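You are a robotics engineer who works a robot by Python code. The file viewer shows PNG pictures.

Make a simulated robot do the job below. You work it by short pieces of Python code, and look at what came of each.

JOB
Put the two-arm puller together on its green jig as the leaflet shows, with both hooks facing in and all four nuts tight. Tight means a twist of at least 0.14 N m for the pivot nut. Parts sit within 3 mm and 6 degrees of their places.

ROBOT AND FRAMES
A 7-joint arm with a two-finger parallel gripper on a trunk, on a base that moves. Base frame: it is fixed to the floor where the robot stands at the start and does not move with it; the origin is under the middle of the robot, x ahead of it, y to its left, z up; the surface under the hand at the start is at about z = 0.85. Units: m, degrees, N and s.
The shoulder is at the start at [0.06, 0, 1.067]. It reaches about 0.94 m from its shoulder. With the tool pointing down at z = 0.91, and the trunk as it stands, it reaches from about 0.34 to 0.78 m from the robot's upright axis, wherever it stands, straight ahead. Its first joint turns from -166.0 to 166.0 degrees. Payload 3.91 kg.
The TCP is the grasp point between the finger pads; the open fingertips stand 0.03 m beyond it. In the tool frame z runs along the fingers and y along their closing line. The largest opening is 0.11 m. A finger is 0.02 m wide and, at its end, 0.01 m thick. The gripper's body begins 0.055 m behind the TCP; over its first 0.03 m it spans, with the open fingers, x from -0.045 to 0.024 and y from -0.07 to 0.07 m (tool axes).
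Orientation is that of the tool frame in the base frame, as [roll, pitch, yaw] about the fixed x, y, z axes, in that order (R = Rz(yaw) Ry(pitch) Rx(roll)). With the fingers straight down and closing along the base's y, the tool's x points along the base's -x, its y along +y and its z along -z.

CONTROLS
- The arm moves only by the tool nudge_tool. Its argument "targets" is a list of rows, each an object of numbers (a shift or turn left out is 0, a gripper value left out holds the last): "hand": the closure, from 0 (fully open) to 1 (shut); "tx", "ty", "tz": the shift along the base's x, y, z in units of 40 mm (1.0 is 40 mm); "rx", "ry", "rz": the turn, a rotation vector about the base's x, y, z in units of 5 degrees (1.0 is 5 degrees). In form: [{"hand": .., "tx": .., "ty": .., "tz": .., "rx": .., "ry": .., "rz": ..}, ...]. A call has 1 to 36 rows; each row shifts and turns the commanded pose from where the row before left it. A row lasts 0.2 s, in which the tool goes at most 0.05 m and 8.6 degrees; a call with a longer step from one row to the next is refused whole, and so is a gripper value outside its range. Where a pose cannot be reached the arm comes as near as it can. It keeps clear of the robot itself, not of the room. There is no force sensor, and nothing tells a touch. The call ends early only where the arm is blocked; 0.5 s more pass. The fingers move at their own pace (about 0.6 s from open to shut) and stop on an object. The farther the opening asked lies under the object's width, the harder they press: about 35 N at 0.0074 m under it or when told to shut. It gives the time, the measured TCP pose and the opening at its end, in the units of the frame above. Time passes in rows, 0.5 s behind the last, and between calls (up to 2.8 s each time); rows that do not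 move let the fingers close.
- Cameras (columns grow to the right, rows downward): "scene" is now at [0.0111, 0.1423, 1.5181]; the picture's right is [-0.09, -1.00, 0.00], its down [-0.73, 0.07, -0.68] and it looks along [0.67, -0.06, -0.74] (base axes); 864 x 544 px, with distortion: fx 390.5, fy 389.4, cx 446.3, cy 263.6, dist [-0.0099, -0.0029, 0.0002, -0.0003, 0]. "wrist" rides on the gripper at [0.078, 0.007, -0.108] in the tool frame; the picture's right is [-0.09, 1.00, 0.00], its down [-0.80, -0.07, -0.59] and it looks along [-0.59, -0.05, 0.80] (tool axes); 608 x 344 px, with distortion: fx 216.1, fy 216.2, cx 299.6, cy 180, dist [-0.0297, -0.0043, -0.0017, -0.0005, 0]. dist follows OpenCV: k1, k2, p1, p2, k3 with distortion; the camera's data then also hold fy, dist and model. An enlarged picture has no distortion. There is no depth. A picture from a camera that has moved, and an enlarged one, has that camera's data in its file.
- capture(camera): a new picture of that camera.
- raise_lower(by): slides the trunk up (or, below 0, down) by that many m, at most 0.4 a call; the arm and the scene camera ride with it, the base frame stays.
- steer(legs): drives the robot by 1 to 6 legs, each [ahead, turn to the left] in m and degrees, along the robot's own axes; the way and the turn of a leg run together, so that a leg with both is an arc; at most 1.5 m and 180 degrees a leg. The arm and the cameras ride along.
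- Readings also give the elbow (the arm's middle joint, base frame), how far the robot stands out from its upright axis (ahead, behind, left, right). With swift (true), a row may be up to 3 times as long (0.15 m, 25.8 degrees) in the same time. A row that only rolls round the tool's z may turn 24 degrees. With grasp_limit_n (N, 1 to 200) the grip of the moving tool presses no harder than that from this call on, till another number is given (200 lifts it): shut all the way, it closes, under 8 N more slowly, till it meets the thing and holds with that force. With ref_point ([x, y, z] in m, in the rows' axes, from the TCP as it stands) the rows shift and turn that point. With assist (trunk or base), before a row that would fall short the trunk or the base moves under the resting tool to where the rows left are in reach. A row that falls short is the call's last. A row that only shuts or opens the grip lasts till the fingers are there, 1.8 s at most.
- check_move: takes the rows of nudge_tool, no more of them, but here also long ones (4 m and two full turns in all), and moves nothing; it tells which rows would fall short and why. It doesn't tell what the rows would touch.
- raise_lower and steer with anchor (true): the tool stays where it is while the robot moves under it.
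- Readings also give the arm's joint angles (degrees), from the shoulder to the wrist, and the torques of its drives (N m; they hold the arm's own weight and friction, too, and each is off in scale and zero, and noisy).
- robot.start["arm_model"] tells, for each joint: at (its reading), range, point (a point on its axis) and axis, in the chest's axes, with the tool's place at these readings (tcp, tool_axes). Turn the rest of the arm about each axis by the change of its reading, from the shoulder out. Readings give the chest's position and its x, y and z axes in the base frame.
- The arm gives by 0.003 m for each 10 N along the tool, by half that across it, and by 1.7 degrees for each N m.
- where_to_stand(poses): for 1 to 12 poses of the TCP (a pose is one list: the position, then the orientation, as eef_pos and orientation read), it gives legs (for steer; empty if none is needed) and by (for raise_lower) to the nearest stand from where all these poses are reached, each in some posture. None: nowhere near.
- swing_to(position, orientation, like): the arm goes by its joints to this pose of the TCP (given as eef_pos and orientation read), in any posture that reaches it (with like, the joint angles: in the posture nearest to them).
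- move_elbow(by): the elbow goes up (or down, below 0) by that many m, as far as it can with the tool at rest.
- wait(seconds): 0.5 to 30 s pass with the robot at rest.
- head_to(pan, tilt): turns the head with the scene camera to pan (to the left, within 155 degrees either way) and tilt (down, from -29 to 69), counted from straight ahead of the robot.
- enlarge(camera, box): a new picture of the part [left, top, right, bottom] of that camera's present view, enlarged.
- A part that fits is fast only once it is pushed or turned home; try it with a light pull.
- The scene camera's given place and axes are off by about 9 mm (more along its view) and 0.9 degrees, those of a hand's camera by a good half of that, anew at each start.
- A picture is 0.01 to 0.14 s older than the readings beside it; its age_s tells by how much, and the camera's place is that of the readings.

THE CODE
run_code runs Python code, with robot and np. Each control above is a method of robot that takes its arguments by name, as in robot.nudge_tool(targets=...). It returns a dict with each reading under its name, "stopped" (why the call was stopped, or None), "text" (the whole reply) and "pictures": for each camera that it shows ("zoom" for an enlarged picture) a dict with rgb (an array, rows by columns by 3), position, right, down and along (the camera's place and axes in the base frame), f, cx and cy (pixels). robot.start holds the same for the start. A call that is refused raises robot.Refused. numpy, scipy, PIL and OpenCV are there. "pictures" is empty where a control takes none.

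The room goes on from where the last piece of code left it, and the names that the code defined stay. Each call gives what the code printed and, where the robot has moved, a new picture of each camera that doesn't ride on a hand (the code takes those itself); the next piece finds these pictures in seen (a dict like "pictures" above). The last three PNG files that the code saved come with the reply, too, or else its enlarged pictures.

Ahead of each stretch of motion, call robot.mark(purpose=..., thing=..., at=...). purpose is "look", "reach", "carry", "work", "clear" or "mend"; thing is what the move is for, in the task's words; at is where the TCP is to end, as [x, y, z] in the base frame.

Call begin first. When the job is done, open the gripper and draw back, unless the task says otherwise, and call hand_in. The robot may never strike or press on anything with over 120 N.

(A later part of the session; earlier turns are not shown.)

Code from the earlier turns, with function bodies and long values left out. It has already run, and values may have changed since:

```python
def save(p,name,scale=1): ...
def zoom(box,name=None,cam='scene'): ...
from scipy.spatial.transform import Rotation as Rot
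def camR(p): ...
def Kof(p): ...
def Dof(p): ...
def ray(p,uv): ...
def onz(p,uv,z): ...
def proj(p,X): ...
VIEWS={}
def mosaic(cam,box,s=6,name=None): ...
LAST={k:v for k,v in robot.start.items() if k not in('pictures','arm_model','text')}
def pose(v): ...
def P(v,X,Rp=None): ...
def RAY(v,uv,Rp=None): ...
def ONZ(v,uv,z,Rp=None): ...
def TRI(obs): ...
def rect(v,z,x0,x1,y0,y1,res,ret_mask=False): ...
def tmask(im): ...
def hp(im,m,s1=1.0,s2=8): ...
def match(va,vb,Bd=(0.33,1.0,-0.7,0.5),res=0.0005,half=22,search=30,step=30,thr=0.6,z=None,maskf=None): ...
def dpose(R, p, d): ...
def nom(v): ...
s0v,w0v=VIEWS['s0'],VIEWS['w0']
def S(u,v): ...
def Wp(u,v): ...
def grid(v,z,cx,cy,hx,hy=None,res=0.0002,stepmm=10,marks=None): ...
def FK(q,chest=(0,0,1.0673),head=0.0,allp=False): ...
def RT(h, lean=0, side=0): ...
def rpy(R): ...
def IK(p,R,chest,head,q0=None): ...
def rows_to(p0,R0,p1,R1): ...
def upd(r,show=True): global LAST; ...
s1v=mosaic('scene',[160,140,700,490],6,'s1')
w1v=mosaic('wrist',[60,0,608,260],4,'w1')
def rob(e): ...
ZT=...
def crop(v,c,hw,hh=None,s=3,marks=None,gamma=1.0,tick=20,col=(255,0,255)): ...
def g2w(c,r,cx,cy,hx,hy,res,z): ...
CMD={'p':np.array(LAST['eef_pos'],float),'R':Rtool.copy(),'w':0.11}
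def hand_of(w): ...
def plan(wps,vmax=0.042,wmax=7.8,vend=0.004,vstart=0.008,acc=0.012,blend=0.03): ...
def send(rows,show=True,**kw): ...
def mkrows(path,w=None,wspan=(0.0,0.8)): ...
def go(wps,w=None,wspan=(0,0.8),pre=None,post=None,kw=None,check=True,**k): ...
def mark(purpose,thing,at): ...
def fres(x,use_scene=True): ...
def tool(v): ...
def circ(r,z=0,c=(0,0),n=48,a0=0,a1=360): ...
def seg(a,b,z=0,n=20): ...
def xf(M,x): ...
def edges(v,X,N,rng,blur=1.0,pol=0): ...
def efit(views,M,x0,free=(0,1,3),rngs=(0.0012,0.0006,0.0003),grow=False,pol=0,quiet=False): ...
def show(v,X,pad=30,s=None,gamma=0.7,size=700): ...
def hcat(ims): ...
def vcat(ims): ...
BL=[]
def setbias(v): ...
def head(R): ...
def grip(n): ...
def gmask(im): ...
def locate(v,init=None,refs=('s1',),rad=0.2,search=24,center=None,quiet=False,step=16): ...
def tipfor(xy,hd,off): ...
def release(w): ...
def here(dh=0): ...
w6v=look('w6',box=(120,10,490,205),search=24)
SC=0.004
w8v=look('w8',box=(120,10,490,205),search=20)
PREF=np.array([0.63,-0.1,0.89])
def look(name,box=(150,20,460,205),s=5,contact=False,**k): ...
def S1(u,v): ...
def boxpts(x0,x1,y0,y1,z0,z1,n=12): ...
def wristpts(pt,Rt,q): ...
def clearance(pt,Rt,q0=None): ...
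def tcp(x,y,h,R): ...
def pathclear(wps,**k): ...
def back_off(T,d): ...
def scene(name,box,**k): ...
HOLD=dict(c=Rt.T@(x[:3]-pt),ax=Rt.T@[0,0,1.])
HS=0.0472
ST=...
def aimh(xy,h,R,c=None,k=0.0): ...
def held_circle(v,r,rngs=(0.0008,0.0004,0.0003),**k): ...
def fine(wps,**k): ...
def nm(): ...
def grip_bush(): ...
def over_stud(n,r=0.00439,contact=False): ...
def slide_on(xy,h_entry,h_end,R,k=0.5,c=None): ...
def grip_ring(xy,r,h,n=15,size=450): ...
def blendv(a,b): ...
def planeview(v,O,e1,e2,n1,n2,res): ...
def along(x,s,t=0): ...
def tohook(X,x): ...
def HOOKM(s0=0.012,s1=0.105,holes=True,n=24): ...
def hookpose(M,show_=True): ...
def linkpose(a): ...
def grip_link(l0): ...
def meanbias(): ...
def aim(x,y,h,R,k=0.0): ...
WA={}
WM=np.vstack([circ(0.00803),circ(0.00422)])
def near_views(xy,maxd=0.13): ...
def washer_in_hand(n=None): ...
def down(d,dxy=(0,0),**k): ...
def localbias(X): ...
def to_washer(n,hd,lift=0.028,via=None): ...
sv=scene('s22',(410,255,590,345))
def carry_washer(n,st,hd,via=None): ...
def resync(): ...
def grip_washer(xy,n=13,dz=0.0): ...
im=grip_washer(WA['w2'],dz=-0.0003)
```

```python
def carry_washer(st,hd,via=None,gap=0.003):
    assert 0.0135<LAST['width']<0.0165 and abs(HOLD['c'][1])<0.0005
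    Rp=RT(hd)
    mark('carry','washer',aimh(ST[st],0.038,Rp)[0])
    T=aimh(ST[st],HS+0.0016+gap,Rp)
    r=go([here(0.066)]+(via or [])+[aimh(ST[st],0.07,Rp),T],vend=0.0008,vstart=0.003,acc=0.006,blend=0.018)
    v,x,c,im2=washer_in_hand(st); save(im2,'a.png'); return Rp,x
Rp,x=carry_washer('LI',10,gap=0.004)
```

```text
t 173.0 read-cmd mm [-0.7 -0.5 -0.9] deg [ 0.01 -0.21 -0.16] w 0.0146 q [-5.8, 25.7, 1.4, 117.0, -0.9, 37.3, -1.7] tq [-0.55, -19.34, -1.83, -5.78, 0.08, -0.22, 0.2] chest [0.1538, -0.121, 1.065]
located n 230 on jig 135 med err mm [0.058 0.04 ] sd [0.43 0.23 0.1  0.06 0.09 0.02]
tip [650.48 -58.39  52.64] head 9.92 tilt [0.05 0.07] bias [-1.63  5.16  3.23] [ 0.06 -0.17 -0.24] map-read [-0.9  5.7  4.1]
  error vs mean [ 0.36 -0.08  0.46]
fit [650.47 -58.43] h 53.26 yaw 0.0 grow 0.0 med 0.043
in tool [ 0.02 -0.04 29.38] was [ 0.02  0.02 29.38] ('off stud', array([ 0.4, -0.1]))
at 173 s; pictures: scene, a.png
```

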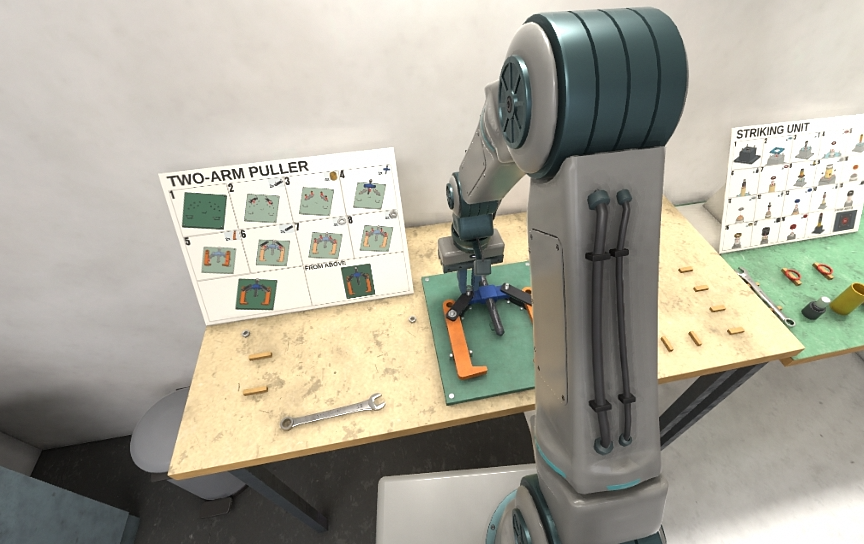

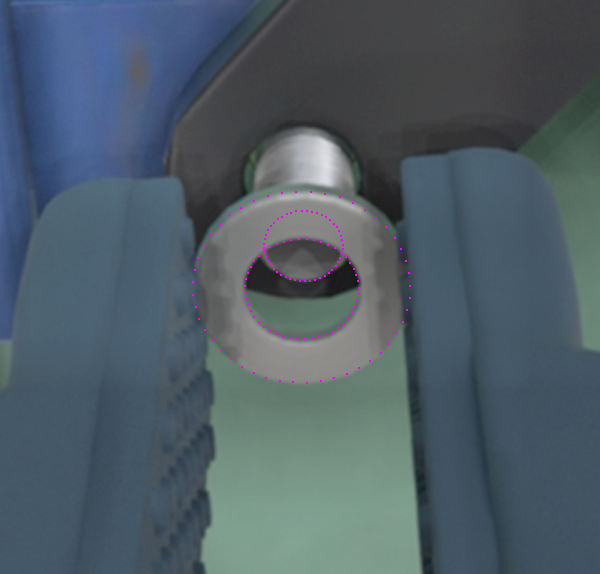

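```python
def lower_washer(st,x,dxy=(0,0)):
    down(x[2]-ZT-0.0438,dxy)
    v,x,c,im=washer_in_hand(st); ims=[im]
    if np.linalg.norm(c-HOLD['c'])>0.0008:
        save(im,'a.png'); raise RuntimeError('washer moved in the grip')
    down(x[2]-ZT-0.0387,-(x[:2]-ST[st])*0.3,vmax=0.003,vstart=0.002)
    v,x,c,im=washer_in_hand(st); save(im,'a.png')
    assert x[2]-ZT<0.040 and np.linalg.norm(c-HOLD['c'])<0.0012
lower_washer('LI',x,(-0.0002,0))
def to_washer(n,hd,lift=0.028,via=None,h=0.0005):
    T=aim(*WA[n][:2],h,hd)
    wps=[here(lift)]+(via or [])+[back_off(T,0.055),T]
    c=pathclear(wps); assert c.min()>=12
    mark('clear','washer',here(lift)[0])
    send(release(0.030),show=False)
    mark('reach','washer',T[0])
    r=go(wps,vend=0.001,acc=0.007,blend=0.015)
    v=look(nm(),box=(130,10,480,205)); BL[-1]['wt']=0.3
    x=efit([v],WM,WA[n],free=(0,1),rngs=(0.0008,0.0004,0.0003)); WA[n]=x
    return show(v,xf(WM,x)[0],pad=260,size=700)
im=to_washer('w3',0); save(im,'b.png')
sv=scene('s23',(410,255,590,345)); save(sv,'c.png',1.0)
```

```text
t 174.5 read-cmd mm [ 0.4  0.4 -3. ] deg [ 0.01 -0.21 -0.06] w 0.0146 q [-5.8, 26.9, 1.3, 117.3, -1.0, 35.7, -1.7] tq [-0.33, -19.28, -1.89, -5.69, 0.18, -0.31, 0.11] chest [0.1539, -0.121, 1.065]
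located n 172 on jig 103 med err mm [0.051 0.042] sd [0.52 0.28 0.1  0.08 0.11 0.02]
tip [650.29 -58.61  41.51] head 9.95 tilt [0.05 0.02] bias [-1.62  4.96  1.56] [ 0.01 -0.17 -0.2 ] map-read [-2.   4.6  4.6]
  error vs mean [ 0.31 -0.27 -1.25]
fit [650.3  -58.66] h 42.13 yaw 0.0 grow 0.0 med 0.033
in tool [-0.   -0.05 29.38] was [ 0.02  0.02 29.38] ('off stud', array([ 0.23, -0.33]))
t 175.5 read-cmd mm [ 0.8 -0.4 -2.5] deg [ 0.01 -0.21 -0.06] w 0.0147 q [-5.8, 27.3, 1.3, 117.4, -1.0, 35.2, -1.7] tq [-0.55, -18.76, -1.86, -5.34, 0.01, -0.3, 0.25] chest [0.1539, -0.1209, 1.065]
located n 151 on jig 88 med err mm [0.05  0.033] sd [0.52 0.32 0.11 0.09 0.1  0.02]
tip [650.14 -58.98  38.58] head 9.95 tilt [0.06 0.04] bias [-1.71  4.49  2.06] [ 0.03 -0.17 -0.21] map-read [-2.5  4.9  4.6]
  error vs mean [ 0.18 -0.7  -0.54]
fit [650.32 -59.02] h 39.2 yaw 0.0 grow 0.0 med 0.034
in tool [-0.17 -0.07 29.38] was [ 0.02  0.02 29.38] ('off stud', array([ 0.25, -0.68]))
clearance leaflet/wall mm [ 86 111] rows 12
t 179.1 read-cmd mm [ 0.  -1.8 -0.4] deg [-0.09 -0.1  -0.09] w 0.0303 q [14.2, 45.7, -2.2, 88.9, 2.1, 45.4, -16.8] tq [-0.1, -24.1, -1.96, -6.77, 0.21, -0.25, 0.2] chest [0.1538, -0.1211, 1.065]
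located n 289 on jig 22 med err mm [0.034 0.036] sd [0.52 0.18 0.09 0.03 0.08 0.02]
tip [ 766.65 -267.6     1.11] head 0.07 tilt [-0.03 -0.16] bias [-2.1   2.91  3.15] [-0.14 -0.08 -0.12] map-read [-2.1  4.7  3.6]
  error vs mean [-0.7  -1.44  0.61]
fit [ 767.52 -266.55] h 1.6 yaw 0.0 grow 0.0 med 0.035
located n 356 on jig 178 med err mm [0.048 0.032] sd [0.18 0.17 0.06 0.15 0.16 0.05]
at 179 s; pictures: scene, a.png, b.png, c.png
```

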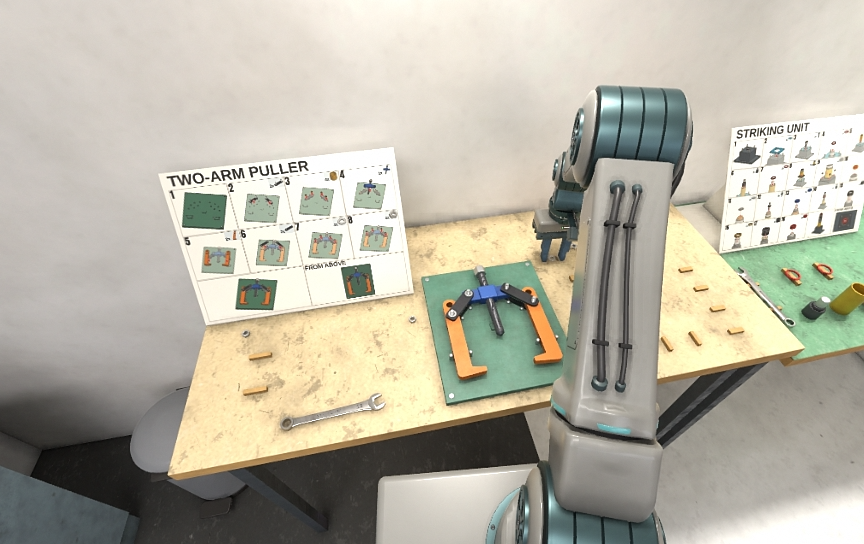

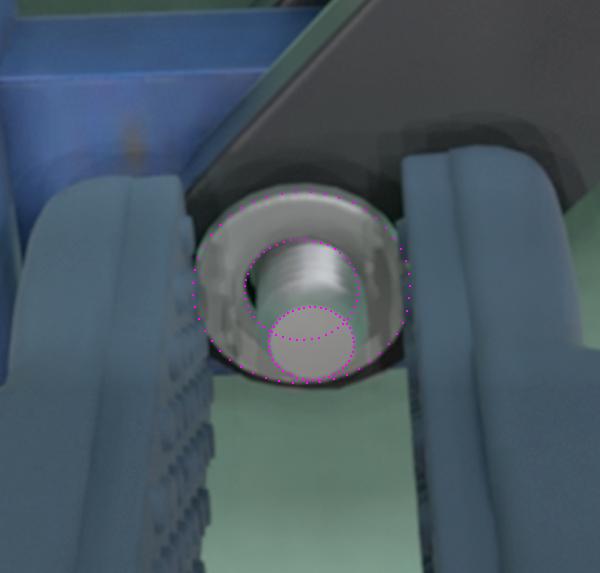

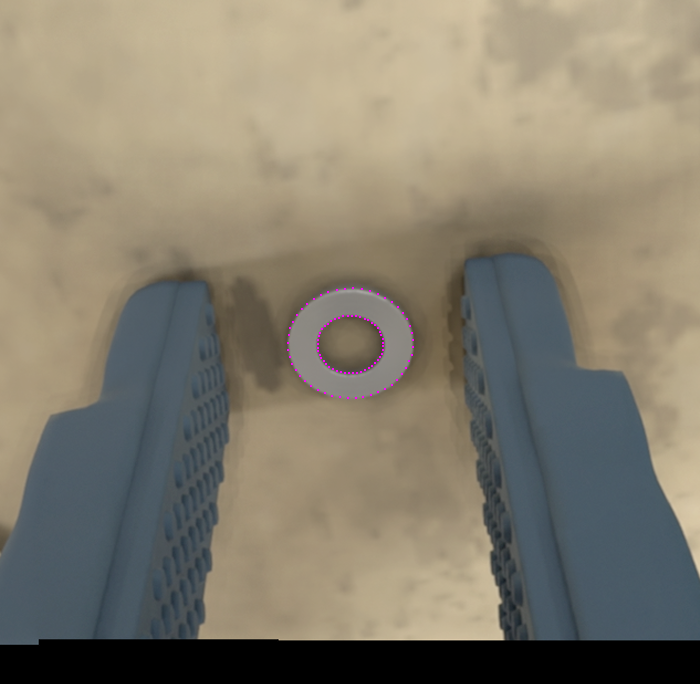

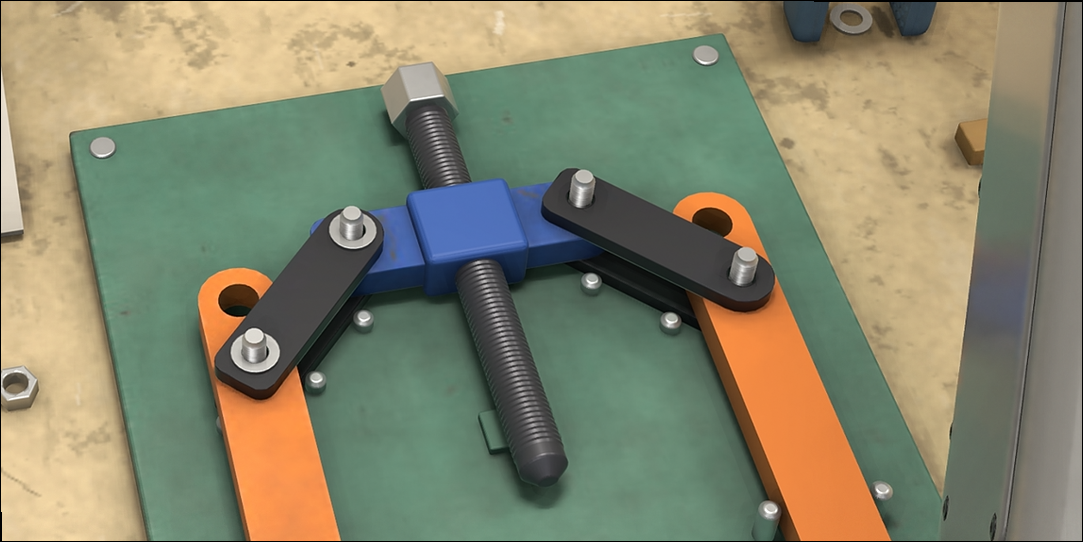

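```python
im=grip_washer(WA['w3'],dz=-0.0003); save(im,'b.png')
assert not LAST['stopped']
Rp,x=carry_washer('RI',0,gap=0.003)
```

```text
t 180.8 read-cmd mm [ 0.4 -1.5 -0.4] deg [-0.09 -0.2  -0.09] w 0.0145 q [14.2, 45.8, -2.2, 88.8, 2.1, 45.4, -16.8] tq [-0.31, -24.59, -2.15, -6.95, 0.19, -0.06, 0.13] chest [0.1538, -0.1211, 1.065]
located n 305 on jig 20 med err mm [0.041 0.036] sd [0.48 0.19 0.09 0.04 0.08 0.01]
tip [ 767.08 -267.31    0.85] head 0.1 tilt [-0.01 -0.14] bias [-1.67  3.19  3.19] [-0.12 -0.09 -0.09] map-read [-2.1  4.7  3.6]
  error vs mean [-0.2  -1.01  0.58]
fit [ 767.7  -267.38] h 1.6 yaw 0.0 grow 0.0 med 0.052
[-0.617  -0.0748 29.253 ]
t 184.0 read-cmd mm [-2.3 -0.3 -2.1] deg [-0.1  -0.22 -0.08] w 0.0145 q [2.0, 26.4, -1.7, 116.0, 1.0, 37.6, -3.9] tq [-0.64, -18.63, -1.92, -6.16, 0.08, -0.23, 0.21] chest [0.1538, -0.121, 1.065]
located n 294 on jig 95 med err mm [0.039 0.042] sd [0.26 0.16 0.05 0.05 0.06 0.01]
tip [ 658.12 -138.67   51.19] head 0.07 tilt [-0.01 -0.1 ] bias [-2.83  4.51  2.8 ] [-0.1  -0.11 -0.1 ] map-read [-0.6  4.8  4.9]
  error vs mean [-0.95 -0.23  0.14]
fit [ 658.7  -138.72] h 51.94 yaw 0.0 grow 0.0 med 0.053
in tool [-0.58 -0.05 29.25] was [-0.62 -0.07 29.25] ('off stud', array([-1.  , -0.26]))
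at 184 s; pictures: scene, b.png, a.png
```

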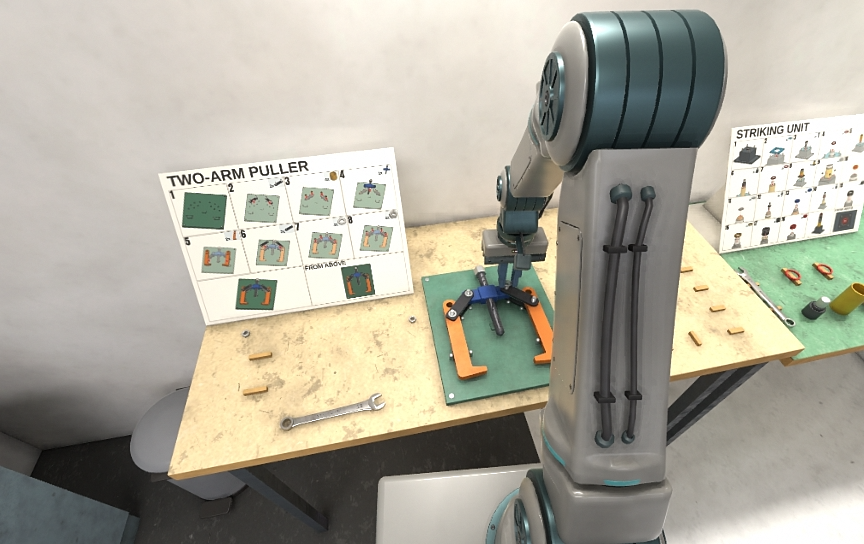

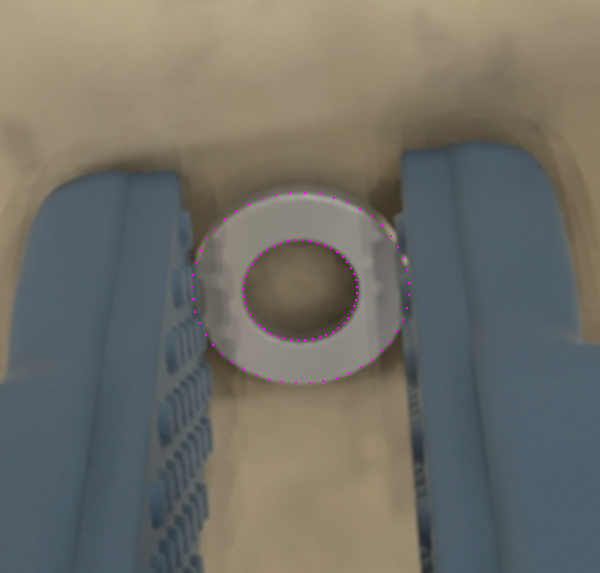

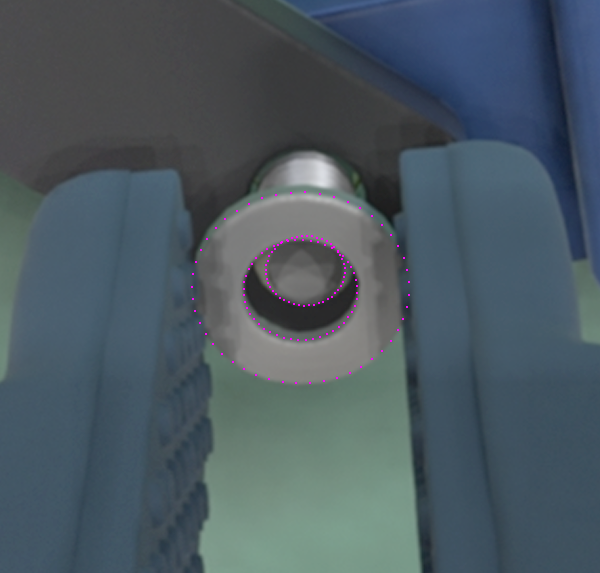

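```python
down(0.0017,(0.0006,0.00015),vmax=0.001,vend=0.0007,vstart=0.0007)
v,x,c,im=washer_in_hand('RI'); off=x[:2]-ST['RI']
assert np.linalg.norm(off)<0.0008
lower_washer('RI',x,-off*0.3)
im=to_washer('w4',0,h=0.0003); save(im,'b.png')
sv=scene('s24',(410,255,590,345)); save(sv,'c.png',1.0)
```

```text
t 184.8 read-cmd mm [ 0.2 -0.  -2.1] deg [-0.1  -0.22 -0.08] w 0.0145 q [2.0, 26.7, -1.7, 115.8, 1.0, 37.5, -3.9] tq [-0.17, -18.39, -1.89, -6.25, 0.17, -0.31, 0.17] chest [0.1538, -0.121, 1.065]
located n 280 on jig 88 med err mm [0.035 0.041] sd [0.28 0.17 0.05 0.05 0.07 0.01]
tip [ 659.27 -138.64   49.74] head 0.07 tilt [-0.05 -0.11] bias [-2.26  4.4   3.05] [-0.1  -0.07 -0.11] map-read [-2.5  4.4  5.1]
  error vs mean [-0.22 -0.3   0.36]
fit [ 659.86 -138.7 ] h 50.49 yaw 0.0 grow 0.0 med 0.06
in tool [-0.59 -0.06 29.25] was [-0.62 -0.07 29.25] ('off stud', array([ 0.15, -0.23]))
t 186.2 read-cmd mm [-0.3 -0.6 -1.3] deg [-0.1  -0.12 -0.08] w 0.0145 q [2.0, 27.4, -1.6, 116.1, 1.1, 36.5, -3.9] tq [-0.01, -18.91, -1.59, -6.34, 0.12, -0.12, 0.14] chest [0.1539, -0.121, 1.065]
located n 233 on jig 93 med err mm [0.028 0.04 ] sd [0.35 0.31 0.06 0.09 0.08 0.02]
tip [ 659.28 -138.42   42.8 ] head 0.07 tilt [-0.11 -0.09] bias [-2.17  4.55  2.79] [-0.09 -0.01 -0.1 ] map-read [-1.9  5.1  4.1]
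  error vs mean [-0.09 -0.1   0.08]
fit [ 659.91 -138.55] h 43.55 yaw 0.0 grow 0.0 med 0.064
in tool [-0.63 -0.13 29.25] was [-0.62 -0.07 29.25] ('off stud', array([ 0.21, -0.08]))
t 187.0 read-cmd mm [-0.2  0.9 -1.6] deg [-0.1  -0.22 -0.08] w 0.0145 q [2.0, 28.0, -1.6, 116.1, 1.1, 35.9, -3.9] tq [0.22, -19.09, -2.12, -6.02, 0.14, -0.2, 0.2] chest [0.1539, -0.121, 1.065]
located n 203 on jig 86 med err mm [0.03  0.034] sd [0.38 0.33 0.07 0.09 0.08 0.01]
tip [ 659.61 -138.31   37.88] head 0.08 tilt [-0.07 -0.1 ] bias [-1.8   4.63  2.72] [-0.09 -0.05 -0.1 ] map-read [-1.6  3.7  4.4]
  error vs mean [ 0.28 -0.01  0.02]
fit [ 660.23 -138.32] h 38.63 yaw 0.0 grow 0.0 med 0.039
in tool [-0.63 -0.01 29.25] was [-0.62 -0.07 29.25] ('off stud', array([0.53, 0.14]))
clearance leaflet/wall mm [150 211] rows 10
t 190.4 read-cmd mm [-0.5 -1.5  0.1] deg [-0.15 -0.17 -0.04] w 0.0303 q [24.4, 27.3, -3.5, 127.8, 3.5, 24.9, -30.3] tq [0.19, -16.1, -2.06, -4.14, 0.19, -0.19, 0.16] chest [0.1538, -0.1211, 1.065]
located n 115 on jig 3 med err mm [0.051 0.047] sd [1.04 0.72 0.46 0.12 0.15 0.06]
tip [ 559.1  -293.06    0.69] head 0.06 tilt [-0.17 -0.25] bias [-2.07  3.83  3.04] [-0.3   0.1  -0.08] map-read [-1.6  5.4  3. ]
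  error vs mean [ 0.4  -0.21  0.39]
fit [ 558.72 -292.72] h 1.6 yaw 0.0 grow 0.0 med 0.038
located n 382 on jig 177 med err mm [0.049 0.031] sd [0.18 0.15 0.06 0.13 0.16 0.05]
at 190 s; pictures: scene, a.png, b.png, c.png
```

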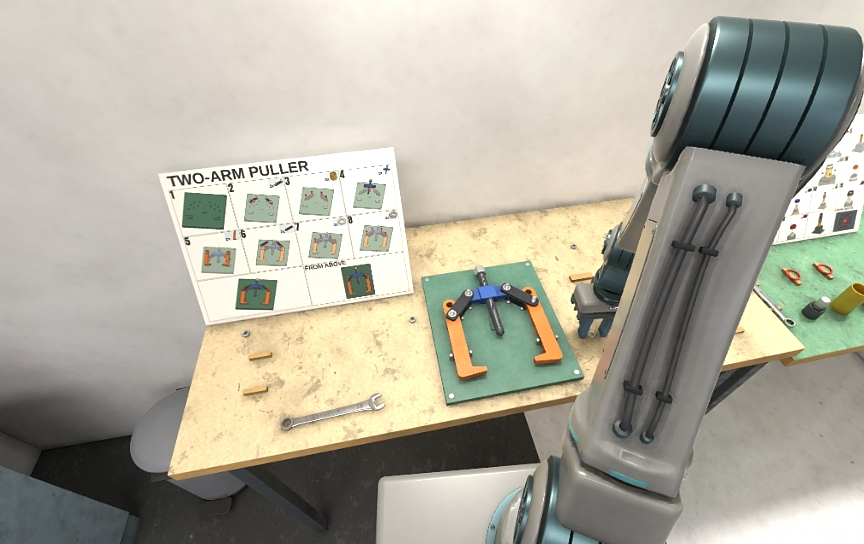

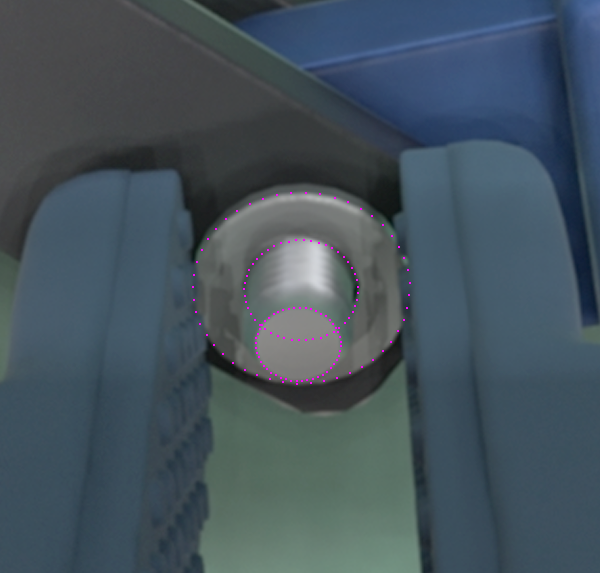

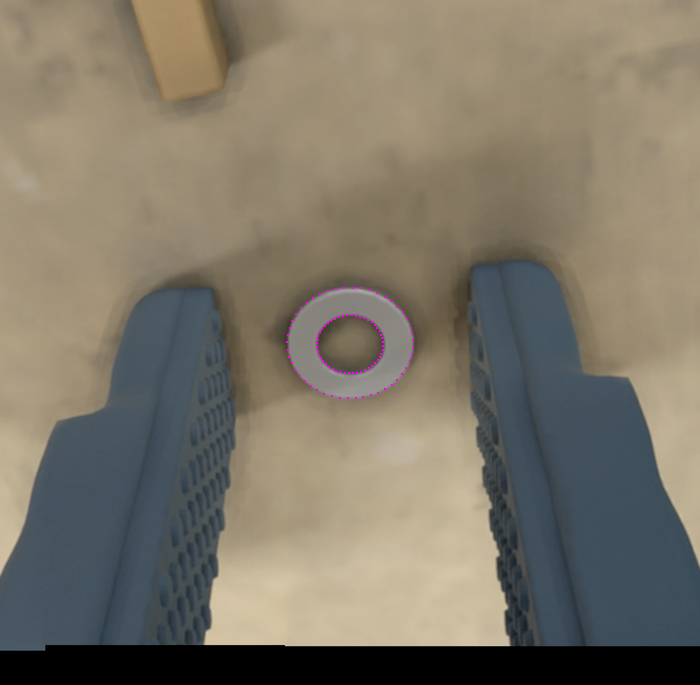

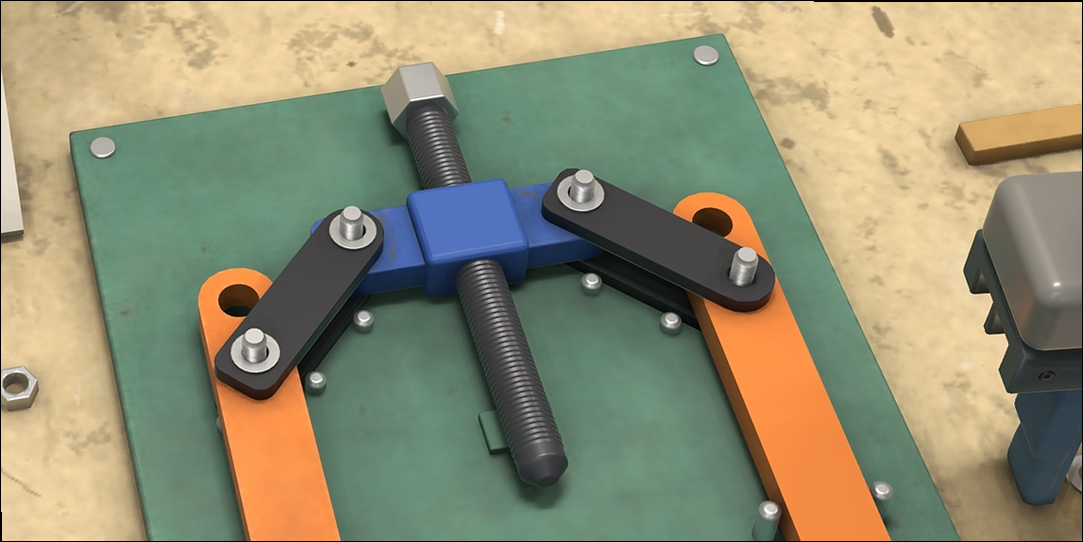

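```python
im=grip_washer(WA['w4']); save(im,'b.png')
assert not LAST['stopped']
Rp,x=carry_washer('RO',0,gap=0.003)
```

```text
t 192.4 read-cmd mm [-0.3 -1.3  0.1] deg [-0.15 -0.17 -0.04] w 0.0146 q [24.5, 27.3, -3.4, 127.8, 3.6, 24.9, -30.4] tq [-0.24, -17.35, -2.06, -4.89, 0.12, -0.08, 0.2] chest [0.1538, -0.1211, 1.065]
located n 130 on jig 8 med err mm [0.057 0.052] sd [0.97 0.61 0.4  0.1  0.14 0.05]
tip [ 559.25 -292.73    0.82] head 0.05 tilt [ 0.01 -0.05] bias [-2.01  4.06  3.16] [-0.1  -0.08 -0.08] map-read [-1.8  5.4  3.1]
  error vs mean [0.43 0.04 0.49]
fit [ 558.94 -292.81] h 1.6 yaw 0.0 grow 0.0 med 0.039
[ 0.3075 -0.0772 29.2229]
t 195.6 read-cmd mm [ 0.4  0.2 -2.6] deg [-0.26 -0.17 -0.13] w 0.0146 q [8.4, 23.3, -2.0, 121.8, 1.0, 34.8, -10.6] tq [-0.49, -17.05, -2.39, -5.6, 0.09, -0.09, 0.22] chest [0.1536, -0.121, 1.065]
located n 341 on jig 70 med err mm [0.045 0.03 ] sd [0.27 0.14 0.08 0.04 0.06 0.02]
tip [ 623.51 -186.45   50.8 ] head -0.02 tilt [ 0.15 -0.18] bias [-1.72  3.99  2.6 ] [-0.24 -0.22 -0.16] map-read [-2.2  3.8  5.2]
  error vs mean [ 0.46 -0.45 -0.22]
fit [ 623.2  -186.52] h 51.58 yaw 0.0 grow 0.0 med 0.061
in tool [ 0.3  -0.07 29.22] was [ 0.31 -0.08 29.22] ('off stud', array([ 0.54, -0.54]))
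at 196 s; pictures: scene, b.png, a.png
```

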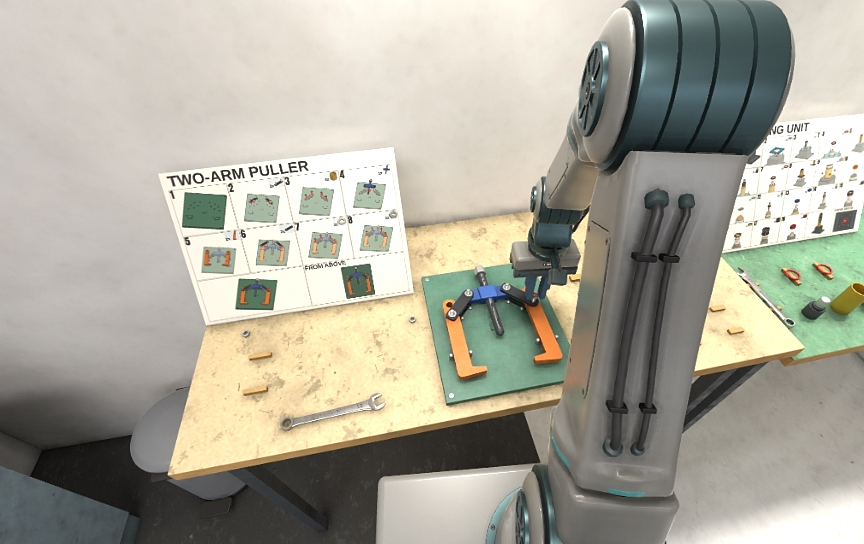

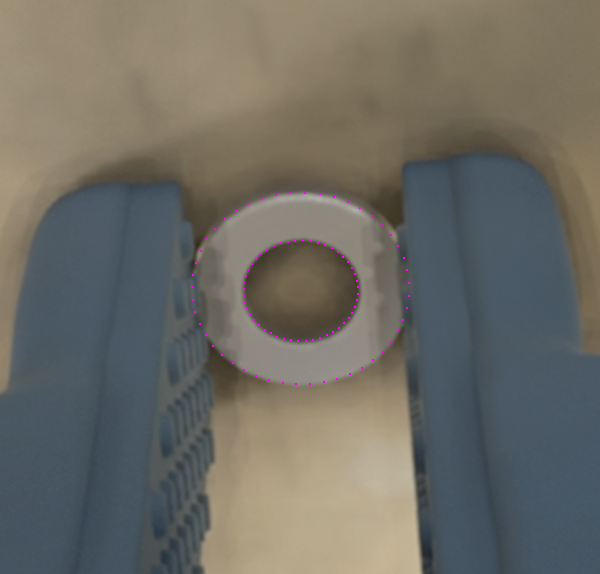

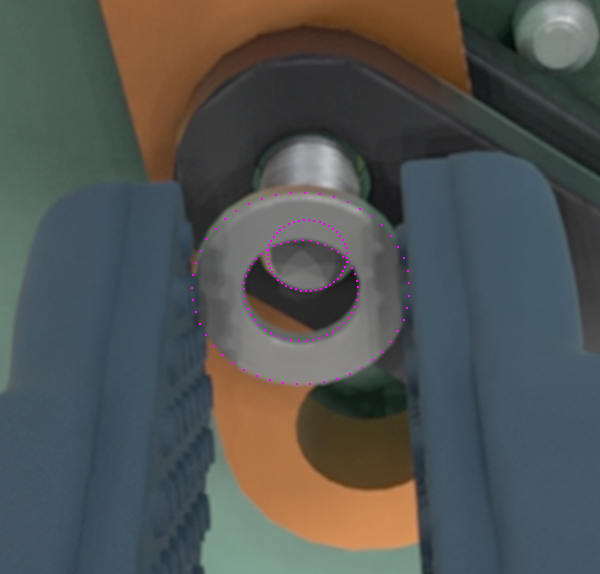

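```python
down(0.0014,(-0.0004,0.00035),vmax=0.001,vend=0.0007,vstart=0.0007)
v,x,c,im=washer_in_hand('RO'); off=x[:2]-ST['RO']
assert np.linalg.norm(off)<0.0008
lower_washer('RO',x,-off*0.3)
def HEX(af=0.01305,z=0.0,n=7,fr=0.75):
    o=[]; a=af/2; L=a*np.tan(np.pi/6)*fr
    for k in range(6):
        t=np.radians(60*k); nn=np.array([np.cos(t),np.sin(t)]); tt=np.array([-nn[1],nn[0]])
        o.append(seg(a*nn-L*tt,a*nn+L*tt,z,n))
    return np.vstack(o)
NU={}; ims=[]
for n,uv in [('n1',(266,583)),('n2',(768,540)),('n3',(1251,320)),('n4',(1416,558))]:
    x0=ONZ(s1v,S1(*uv),ZT+0.0065); nv=near_views(x0[:2],0.2); print(n,x0,nv)
    NU[n]=x0
    ims.append(vcat([grid(vv,ZT+0.0065,x0[0],x0[1],0.015,res=0.0001,stepmm=5) for vv in (s1v,w0v if n=='n1' else w1v)]))
save(hcat(ims),'b.png')
```

```text
t 197.3 read-cmd mm [ 1.6 -0.5 -3.2] deg [-0.36 -0.07 -0.13] w 0.0146 q [8.4, 23.5, -2.0, 121.7, 1.0, 34.7, -10.5] tq [-0.41, -18.06, -2.03, -5.07, 0.14, -0.17, 0.19] chest [0.1538, -0.121, 1.065]
located n 336 on jig 67 med err mm [0.039 0.03 ] sd [0.28 0.16 0.08 0.04 0.06 0.02]
tip [ 623.56 -186.17   49.57] head 0.0 tilt [ 0.01 -0.25] bias [-1.2   3.96  2.76] [-0.31 -0.09 -0.13] map-read [-2.8  4.5  5.9]
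  error vs mean [ 0.9  -0.41 -0.02]
fit [ 623.25 -186.23] h 50.34 yaw 0.0 grow 0.0 med 0.065
in tool [ 0.31 -0.06 29.22] was [ 0.31 -0.08 29.22] ('off stud', array([ 0.58, -0.25]))
t 198.6 read-cmd mm [ 0.9 -1.5 -1.2] deg [-0.36 -0.07 -0.13] w 0.0146 q [8.4, 24.3, -2.0, 121.9, 1.0, 33.7, -10.6] tq [0.3, -18.28, -2.13, -5.16, 0.1, -0.3, 0.15] chest [0.1539, -0.121, 1.065]
located n 300 on jig 48 med err mm [0.03  0.027] sd [0.3  0.18 0.09 0.05 0.07 0.02]
tip [ 623.64 -186.3    42.93] head -0.01 tilt [-0.04 -0.27] bias [-0.91  3.76  2.67] [-0.32 -0.04 -0.14] map-read [-1.8  5.2  3.9]
  error vs mean [ 1.04 -0.54 -0.07]
fit [ 623.12 -186.31] h 43.71 yaw 0.0 grow 0.0 med 0.058
in tool [ 0.53 -0.02 29.22] was [ 0.31 -0.08 29.22] ('off stud', array([ 0.45, -0.33]))
t 199.9 read-cmd mm [ 1.3 -0.7 -1.4] deg [-0.36  0.02 -0.03] w 0.0146 q [8.4, 24.7, -1.9, 122.1, 1.0, 33.2, -10.6] tq [-0.5, -17.48, -1.89, -5.54, 0.17, -0.16, 0.15] chest [0.1537, -0.121, 1.065]
located n 278 on jig 36 med err mm [0.037 0.031] sd [0.35 0.23 0.11 0.05 0.07 0.03]
tip [ 622.58 -186.2    38.88] head -0.01 tilt [-0.07 -0.24] bias [-1.83  3.76  3.63] [-0.3  -0.   -0.15] map-read [-3.1  4.4  5. ]
  error vs mean [-0.02 -0.47  0.91]
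fit [ 622.1  -186.23] h 39.65 yaw 0.0 grow 0.0 med 0.042
in tool [ 0.48 -0.04 29.22] was [ 0.31 -0.08 29.22] ('off stud', array([-0.57, -0.25]))
n1 [0.6096 0.3866 0.8602] []
n2 [0.6187 0.0569 0.8602] ['w8', 'w23', 'w27', 'w28', 'w32', 'w38', 'w55', 'w56', 'w57', 'w61', 'w62', 'w63', 'w64', 'w68', 'w69', 'w70']
n3 [ 0.8002 -0.3272  0.8602] ['w42', 'w43']
n4 [ 0.5717 -0.3705  0.8602] []
at 200 s; pictures: scene, a.png, b.png
```

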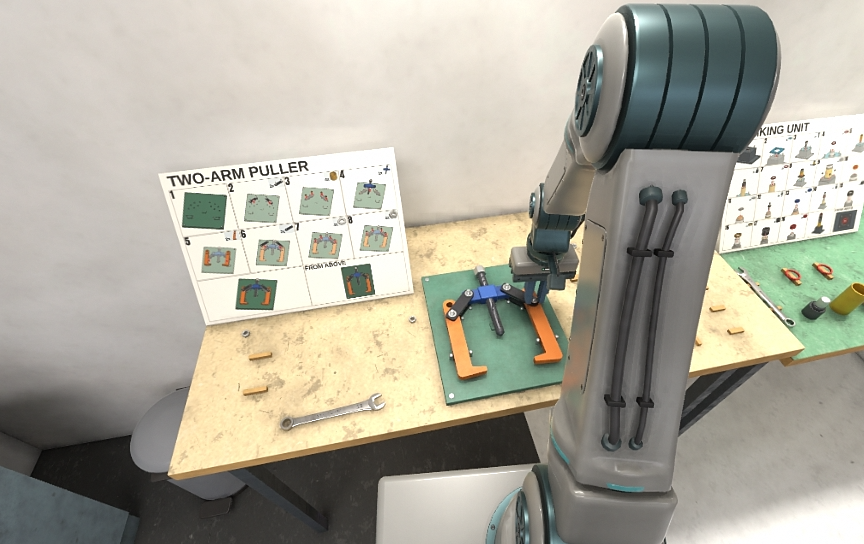

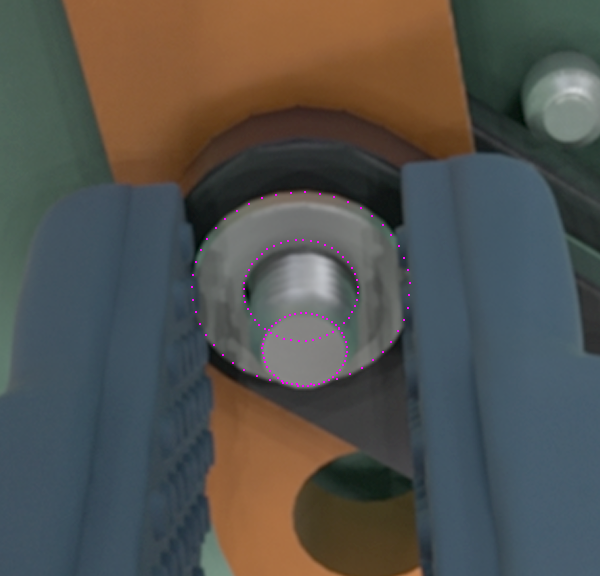

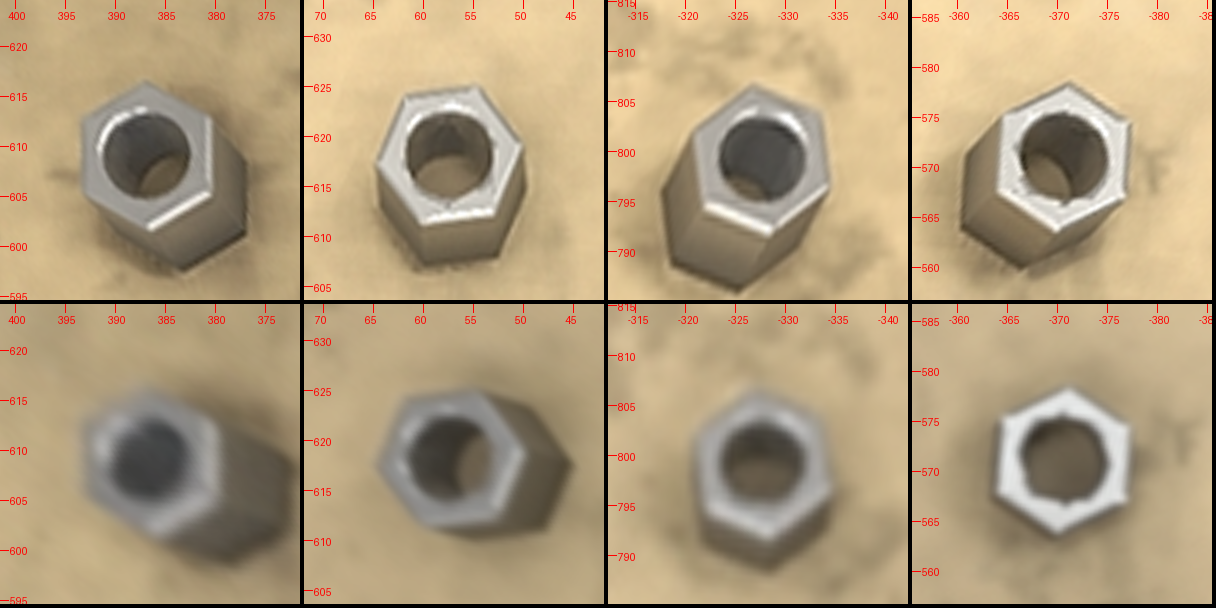

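```python
NM=np.vstack([HEX(),circ(0.0043,-0.0003,n=24)])
for n,yaw,vs,p0 in [('n1',31,[s1v,s0v,w6v],(609.2,386.7)),('n2',7,[s1v,s0v,w8v],(618.2,57.3)),('n3',36,[s1v,w1v,VIEWS['w42']],(799.3,-327.6)),('n4',25,[s1v,s0v,w1v],(571.1,-370.6))]:
    NU[n]=efit(vs,NM,[p0[0]/1000,p0[1]/1000,ZT+0.0066,yaw],free=(0,1,2,3),rngs=(0.0007,0.0004,0.0003))
def nut_heading(n,near):
    h0=NU[n][3]-90; return h0+60*round((near-h0)/60)
def to_nut(n,near,lift=0.03,prev='washer',via=None,wrel=0.026):
    hd=nut_heading(n,near); print('heading',hd)
    T=aim(*NU[n][:2],0.0021,hd)
    wps=[here(lift)]+(via or [])+[back_off(T,0.055),T]
    c=pathclear(wps); assert c.min()>=12
    mark('clear',prev,here(lift)[0])
    if abs(CMD['w']-wrel)>0.003: send(release(wrel),show=False)
    mark('reach','nut',T[0])
    r=go(wps,vend=0.001,acc=0.007,blend=0.015,wmax=8.3)
    v=look(nm(),box=(130,10,480,205))
    x=efit([v],NM,[*NU[n][:2],ZT+0.0066,NU[n][3]],rngs=(0.0008,0.0004,0.0003)); NU[n]=x
    return show(v,xf(NM,x)[0],pad=200,size=700)
im=to_nut('n4',60); save(im,'a.png')
sv=scene('s25',(410,255,590,345)); save(sv,'c.png',1.0)
```

```text
fit [609.06 386.9 ] h 6.62 yaw 30.88 grow 0.0 med 0.021
fit [618.4   57.49] h 6.41 yaw 7.59 grow 0.0 med 0.024
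fit [ 799.39 -327.62] h 6.47 yaw 38.09 grow 0.0 med 0.029
fit [ 571.21 -370.62] h 6.53 yaw 25.14 grow 0.0 med 0.03
heading 55.1413437281407
clearance leaflet/wall mm [205 248] rows 13
t 203.9 read-cmd mm [ 0.  -1.8 -1.4] deg [-0.11 -0.12 -0.18] w 0.0264 q [41.6, 32.0, 6.8, 118.0, -6.9, 30.5, -84.4] tq [-1.23, -19.19, -1.55, -5.75, 0.09, -0.33, 0.26] chest [0.1537, -0.121, 1.065]
located n 152 on jig 0 med err mm [0.038 0.033] sd [0.66 0.29 0.09 0.06 0.11 0.02]
tip [ 571.19 -372.41    1.62] head 55.03 tilt [-0.    0.06] bias [-1.99  1.58  2.28] [-0.14 -0.06 -0.24] map-read [-2.   3.4  3.7]
  error vs mean [-0.02 -1.81 -0.48]
fit [ 571.18 -370.69] h 6.6 yaw 25.64 grow 0.0 med 0.032
located n 427 on jig 177 med err mm [0.045 0.027] sd [0.15 0.14 0.05 0.12 0.13 0.04]
at 204 s; pictures: scene, a.png, c.png
```

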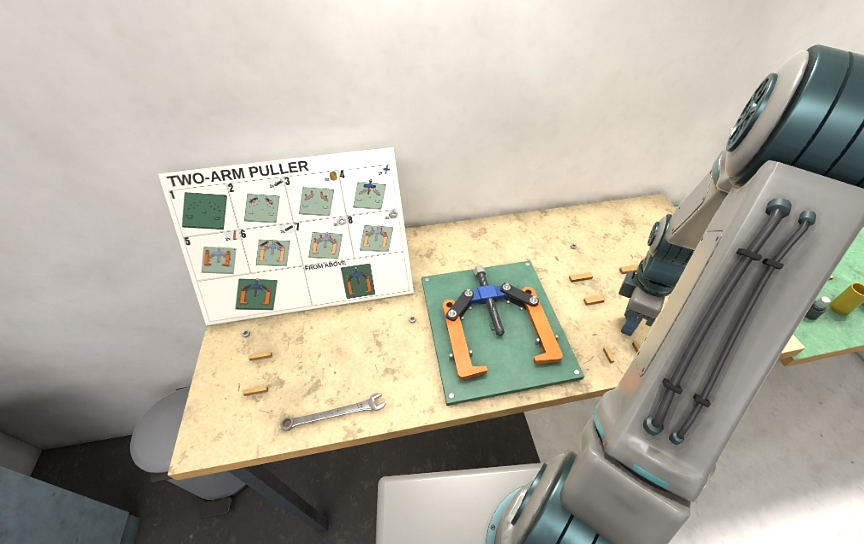

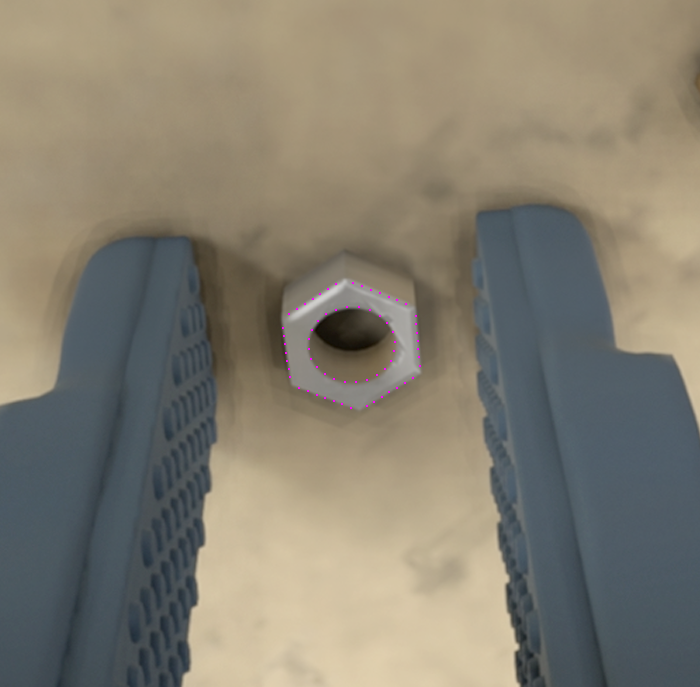

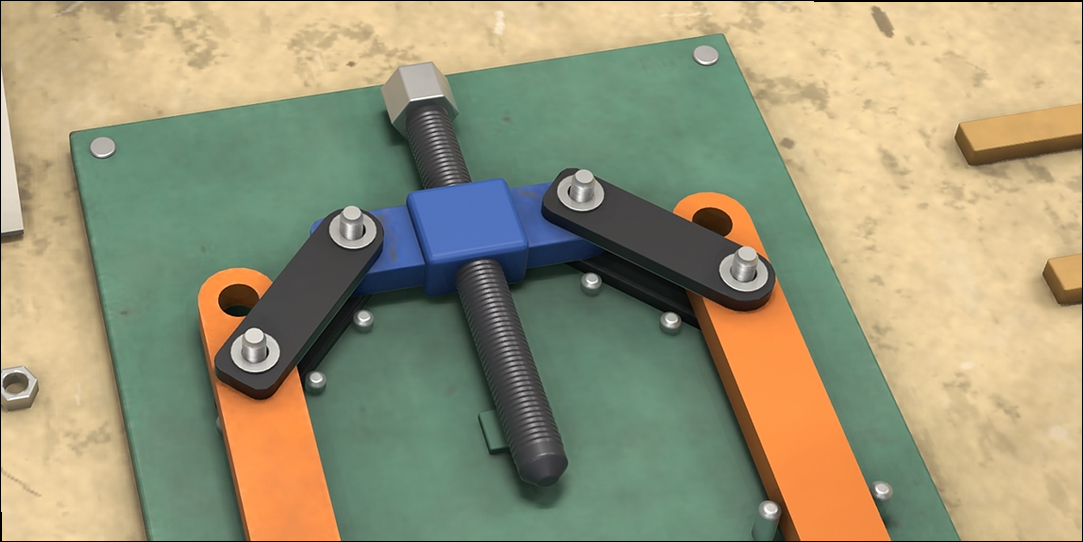

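```python
for n in ST:
    a=efit([sv],circ(0.003),[*ST[n],ZT+0.0471,0],free=(0,1),rngs=(0.001,0.0005,0.0003),quiet=True); ST[n]=a[:2]
print({n:(ST[n]*1000).round(2) for n in ST})
HN_=0.0065
def grip_nut(n,force=25,k=0.7):
    pt,Rt=BL[-1]['pt'],BL[-1]['Rt']; tip=pt+Rt@[0,0,0.03]
    d=np.r_[(NU[n][:2]-tip[:2])*k,(ZT+0.0021-tip[2])*0.5]
    rows=[]
    if np.linalg.norm(d)>0.0003: rows=[dict(tx=d[0]/0.04,ty=d[1]/0.04,tz=d[2]/0.04)]; CMD['p']=CMD['p']+d
    CMD['w']=0; send(rows+[dict(hand=1.0)],grasp_limit_n=force)
    v=look(nm(),box=(130,10,480,205))
    pt,Rt=tool(v); c=Rt.T@(np.array([*NU[n][:2],ZT+HN_])-pt); c[1]=0
    x=efit([v],NM,[*(pt+Rt@c)[:2],ZT+HN_,head(Rt)+90],rngs=(0.0008,0.0005,0.0003))
    HOLD.update(c=Rt.T@(x[:3]-pt),dyaw=x[3]-head(Rt)); print(HOLD['c']*1000,HOLD['dyaw'])
    return show(v,xf(NM,x)[0],pad=100,size=600)
im=grip_nut('n4'); save(im,'a.png')
```

```text
{'RI': array([ 659.72, -138.52]), 'LO': array([602.3 , -21.71]), 'RO': array([ 622.84, -186.17]), 'LI': array([650.04, -58.36])}
t 205.3 read-cmd mm [-0.7 -0.3 -3.1] deg [-0.05 -0.04 -0.18] w 0.0124 q [41.4, 31.9, 6.8, 118.3, -7.0, 30.3, -84.2] tq [-0.25, -19.5, -1.07, -5.55, 0.11, -0.18, 0.14] chest [0.1538, -0.1211, 1.065]
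located n 174 on jig 0 med err mm [0.036 0.037] sd [0.62 0.24 0.09 0.05 0.1  0.02]
tip [ 570.8  -370.42    1.03] head 55.02 tilt [-0.02  0.04] bias [-2.36  2.37  1.45] [-0.15 -0.04 -0.26] map-read [-1.7  2.7  4.6]
  error vs mean [-0.39 -0.58 -1.19]
fit [ 570.97 -370.28] h 6.5 yaw 145.14 grow 0.0 med 0.053
[-0.2163 -0.052  24.5291] 90.12049196492609
at 205 s; pictures: scene, a.png
```

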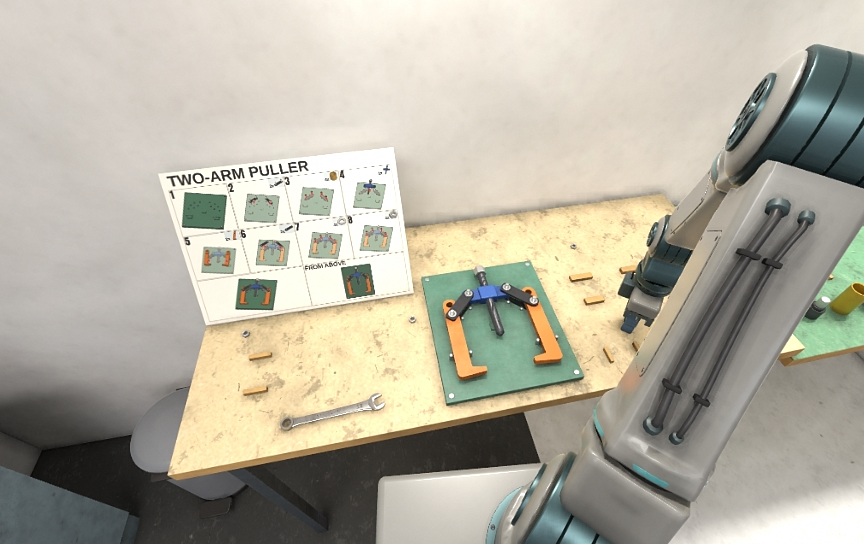

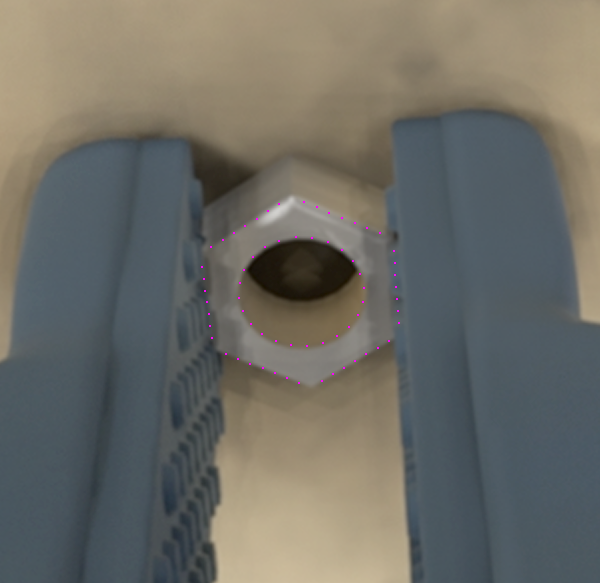

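```python
def nut_in_hand(st,name=None,box=(130,10,480,205)):
    v=look(nm(),box=box); pt,Rt=tool(v)
    x=efit([v],NM,[*(pt+Rt@HOLD['c']),head(Rt)+HOLD['dyaw']],rngs=(0.0008,0.0005,0.0003)); c=Rt.T@(x[:3]-pt)
    print('in tool',(c*1000).round(2),round(x[3]-head(Rt),1),'was',(HOLD['c']*1000).round(2),'off stud',((x[:2]-ST[st])*1000).round(2))
    return v,x,c,show(v,np.vstack([xf(NM,x)[0],circ(0.003,ZT+HS,ST[st],16)[:,:3]]),pad=100,size=600)
def carry_nut(st,hd,via=None,gap=0.0025):
    assert 0.0115<LAST['width']<0.0135 and abs(HOLD['c'][1])<0.0005
    Rp=RT(hd)
    mark('carry','nut',aimh(ST[st],HS+HN_-0.001,Rp)[0])
    T=aimh(ST[st],HS+HN_+gap,Rp)
    wps=[here(0.066)]+(via or [])+[aimh(ST[st],0.078,Rp),T]
    c=pathclear(wps); assert c.min()>=12
    r=go(wps,vend=0.0008,vstart=0.004,acc=0.006,blend=0.018,wmax=8.3)
    v,x,c,im2=nut_in_hand(st); save(im2,'a.png'); return Rp,x
Rp,x=carry_nut('RO',140)
print(robot.check_move(targets=[dict(rz=-4.5)]*14)['text'])
```

```text
clearance leaflet/wall mm [211 226] rows 17
t 209.7 read-cmd mm [ 0.7 -1.4 -1.3] deg [ 0.1   0.09 -0.06] w 0.0124 q [35.7, 26.4, 30.0, 121.5, -21.1, 37.4, -130.8] tq [-0.48, -17.73, 0.23, -5.65, 0.12, -0.31, 0.24] chest [0.1537, -0.121, 1.065]
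located n 348 on jig 145 med err mm [0.063 0.057] sd [0.31 0.16 0.1  0.04 0.06 0.02]
tip [ 623.77 -187.02   50.48] head 140.01 tilt [-0.17  0.27] bias [-0.94  3.15  2.52] [ 0.1   0.1  -0.15] map-read [-1.6  4.5  3.8]
  error vs mean [ 0.89 -0.8  -0.25]
fit [ 623.58 -186.79] h 55.95 yaw 225.2 grow 0.0 med 0.088
in tool [-0.33 -0.07 24.53] 85.2 was [-0.22 -0.05 24.53] off stud [ 0.75 -0.61]
every row is in reach
at 210 s; pictures: scene, a.png
```

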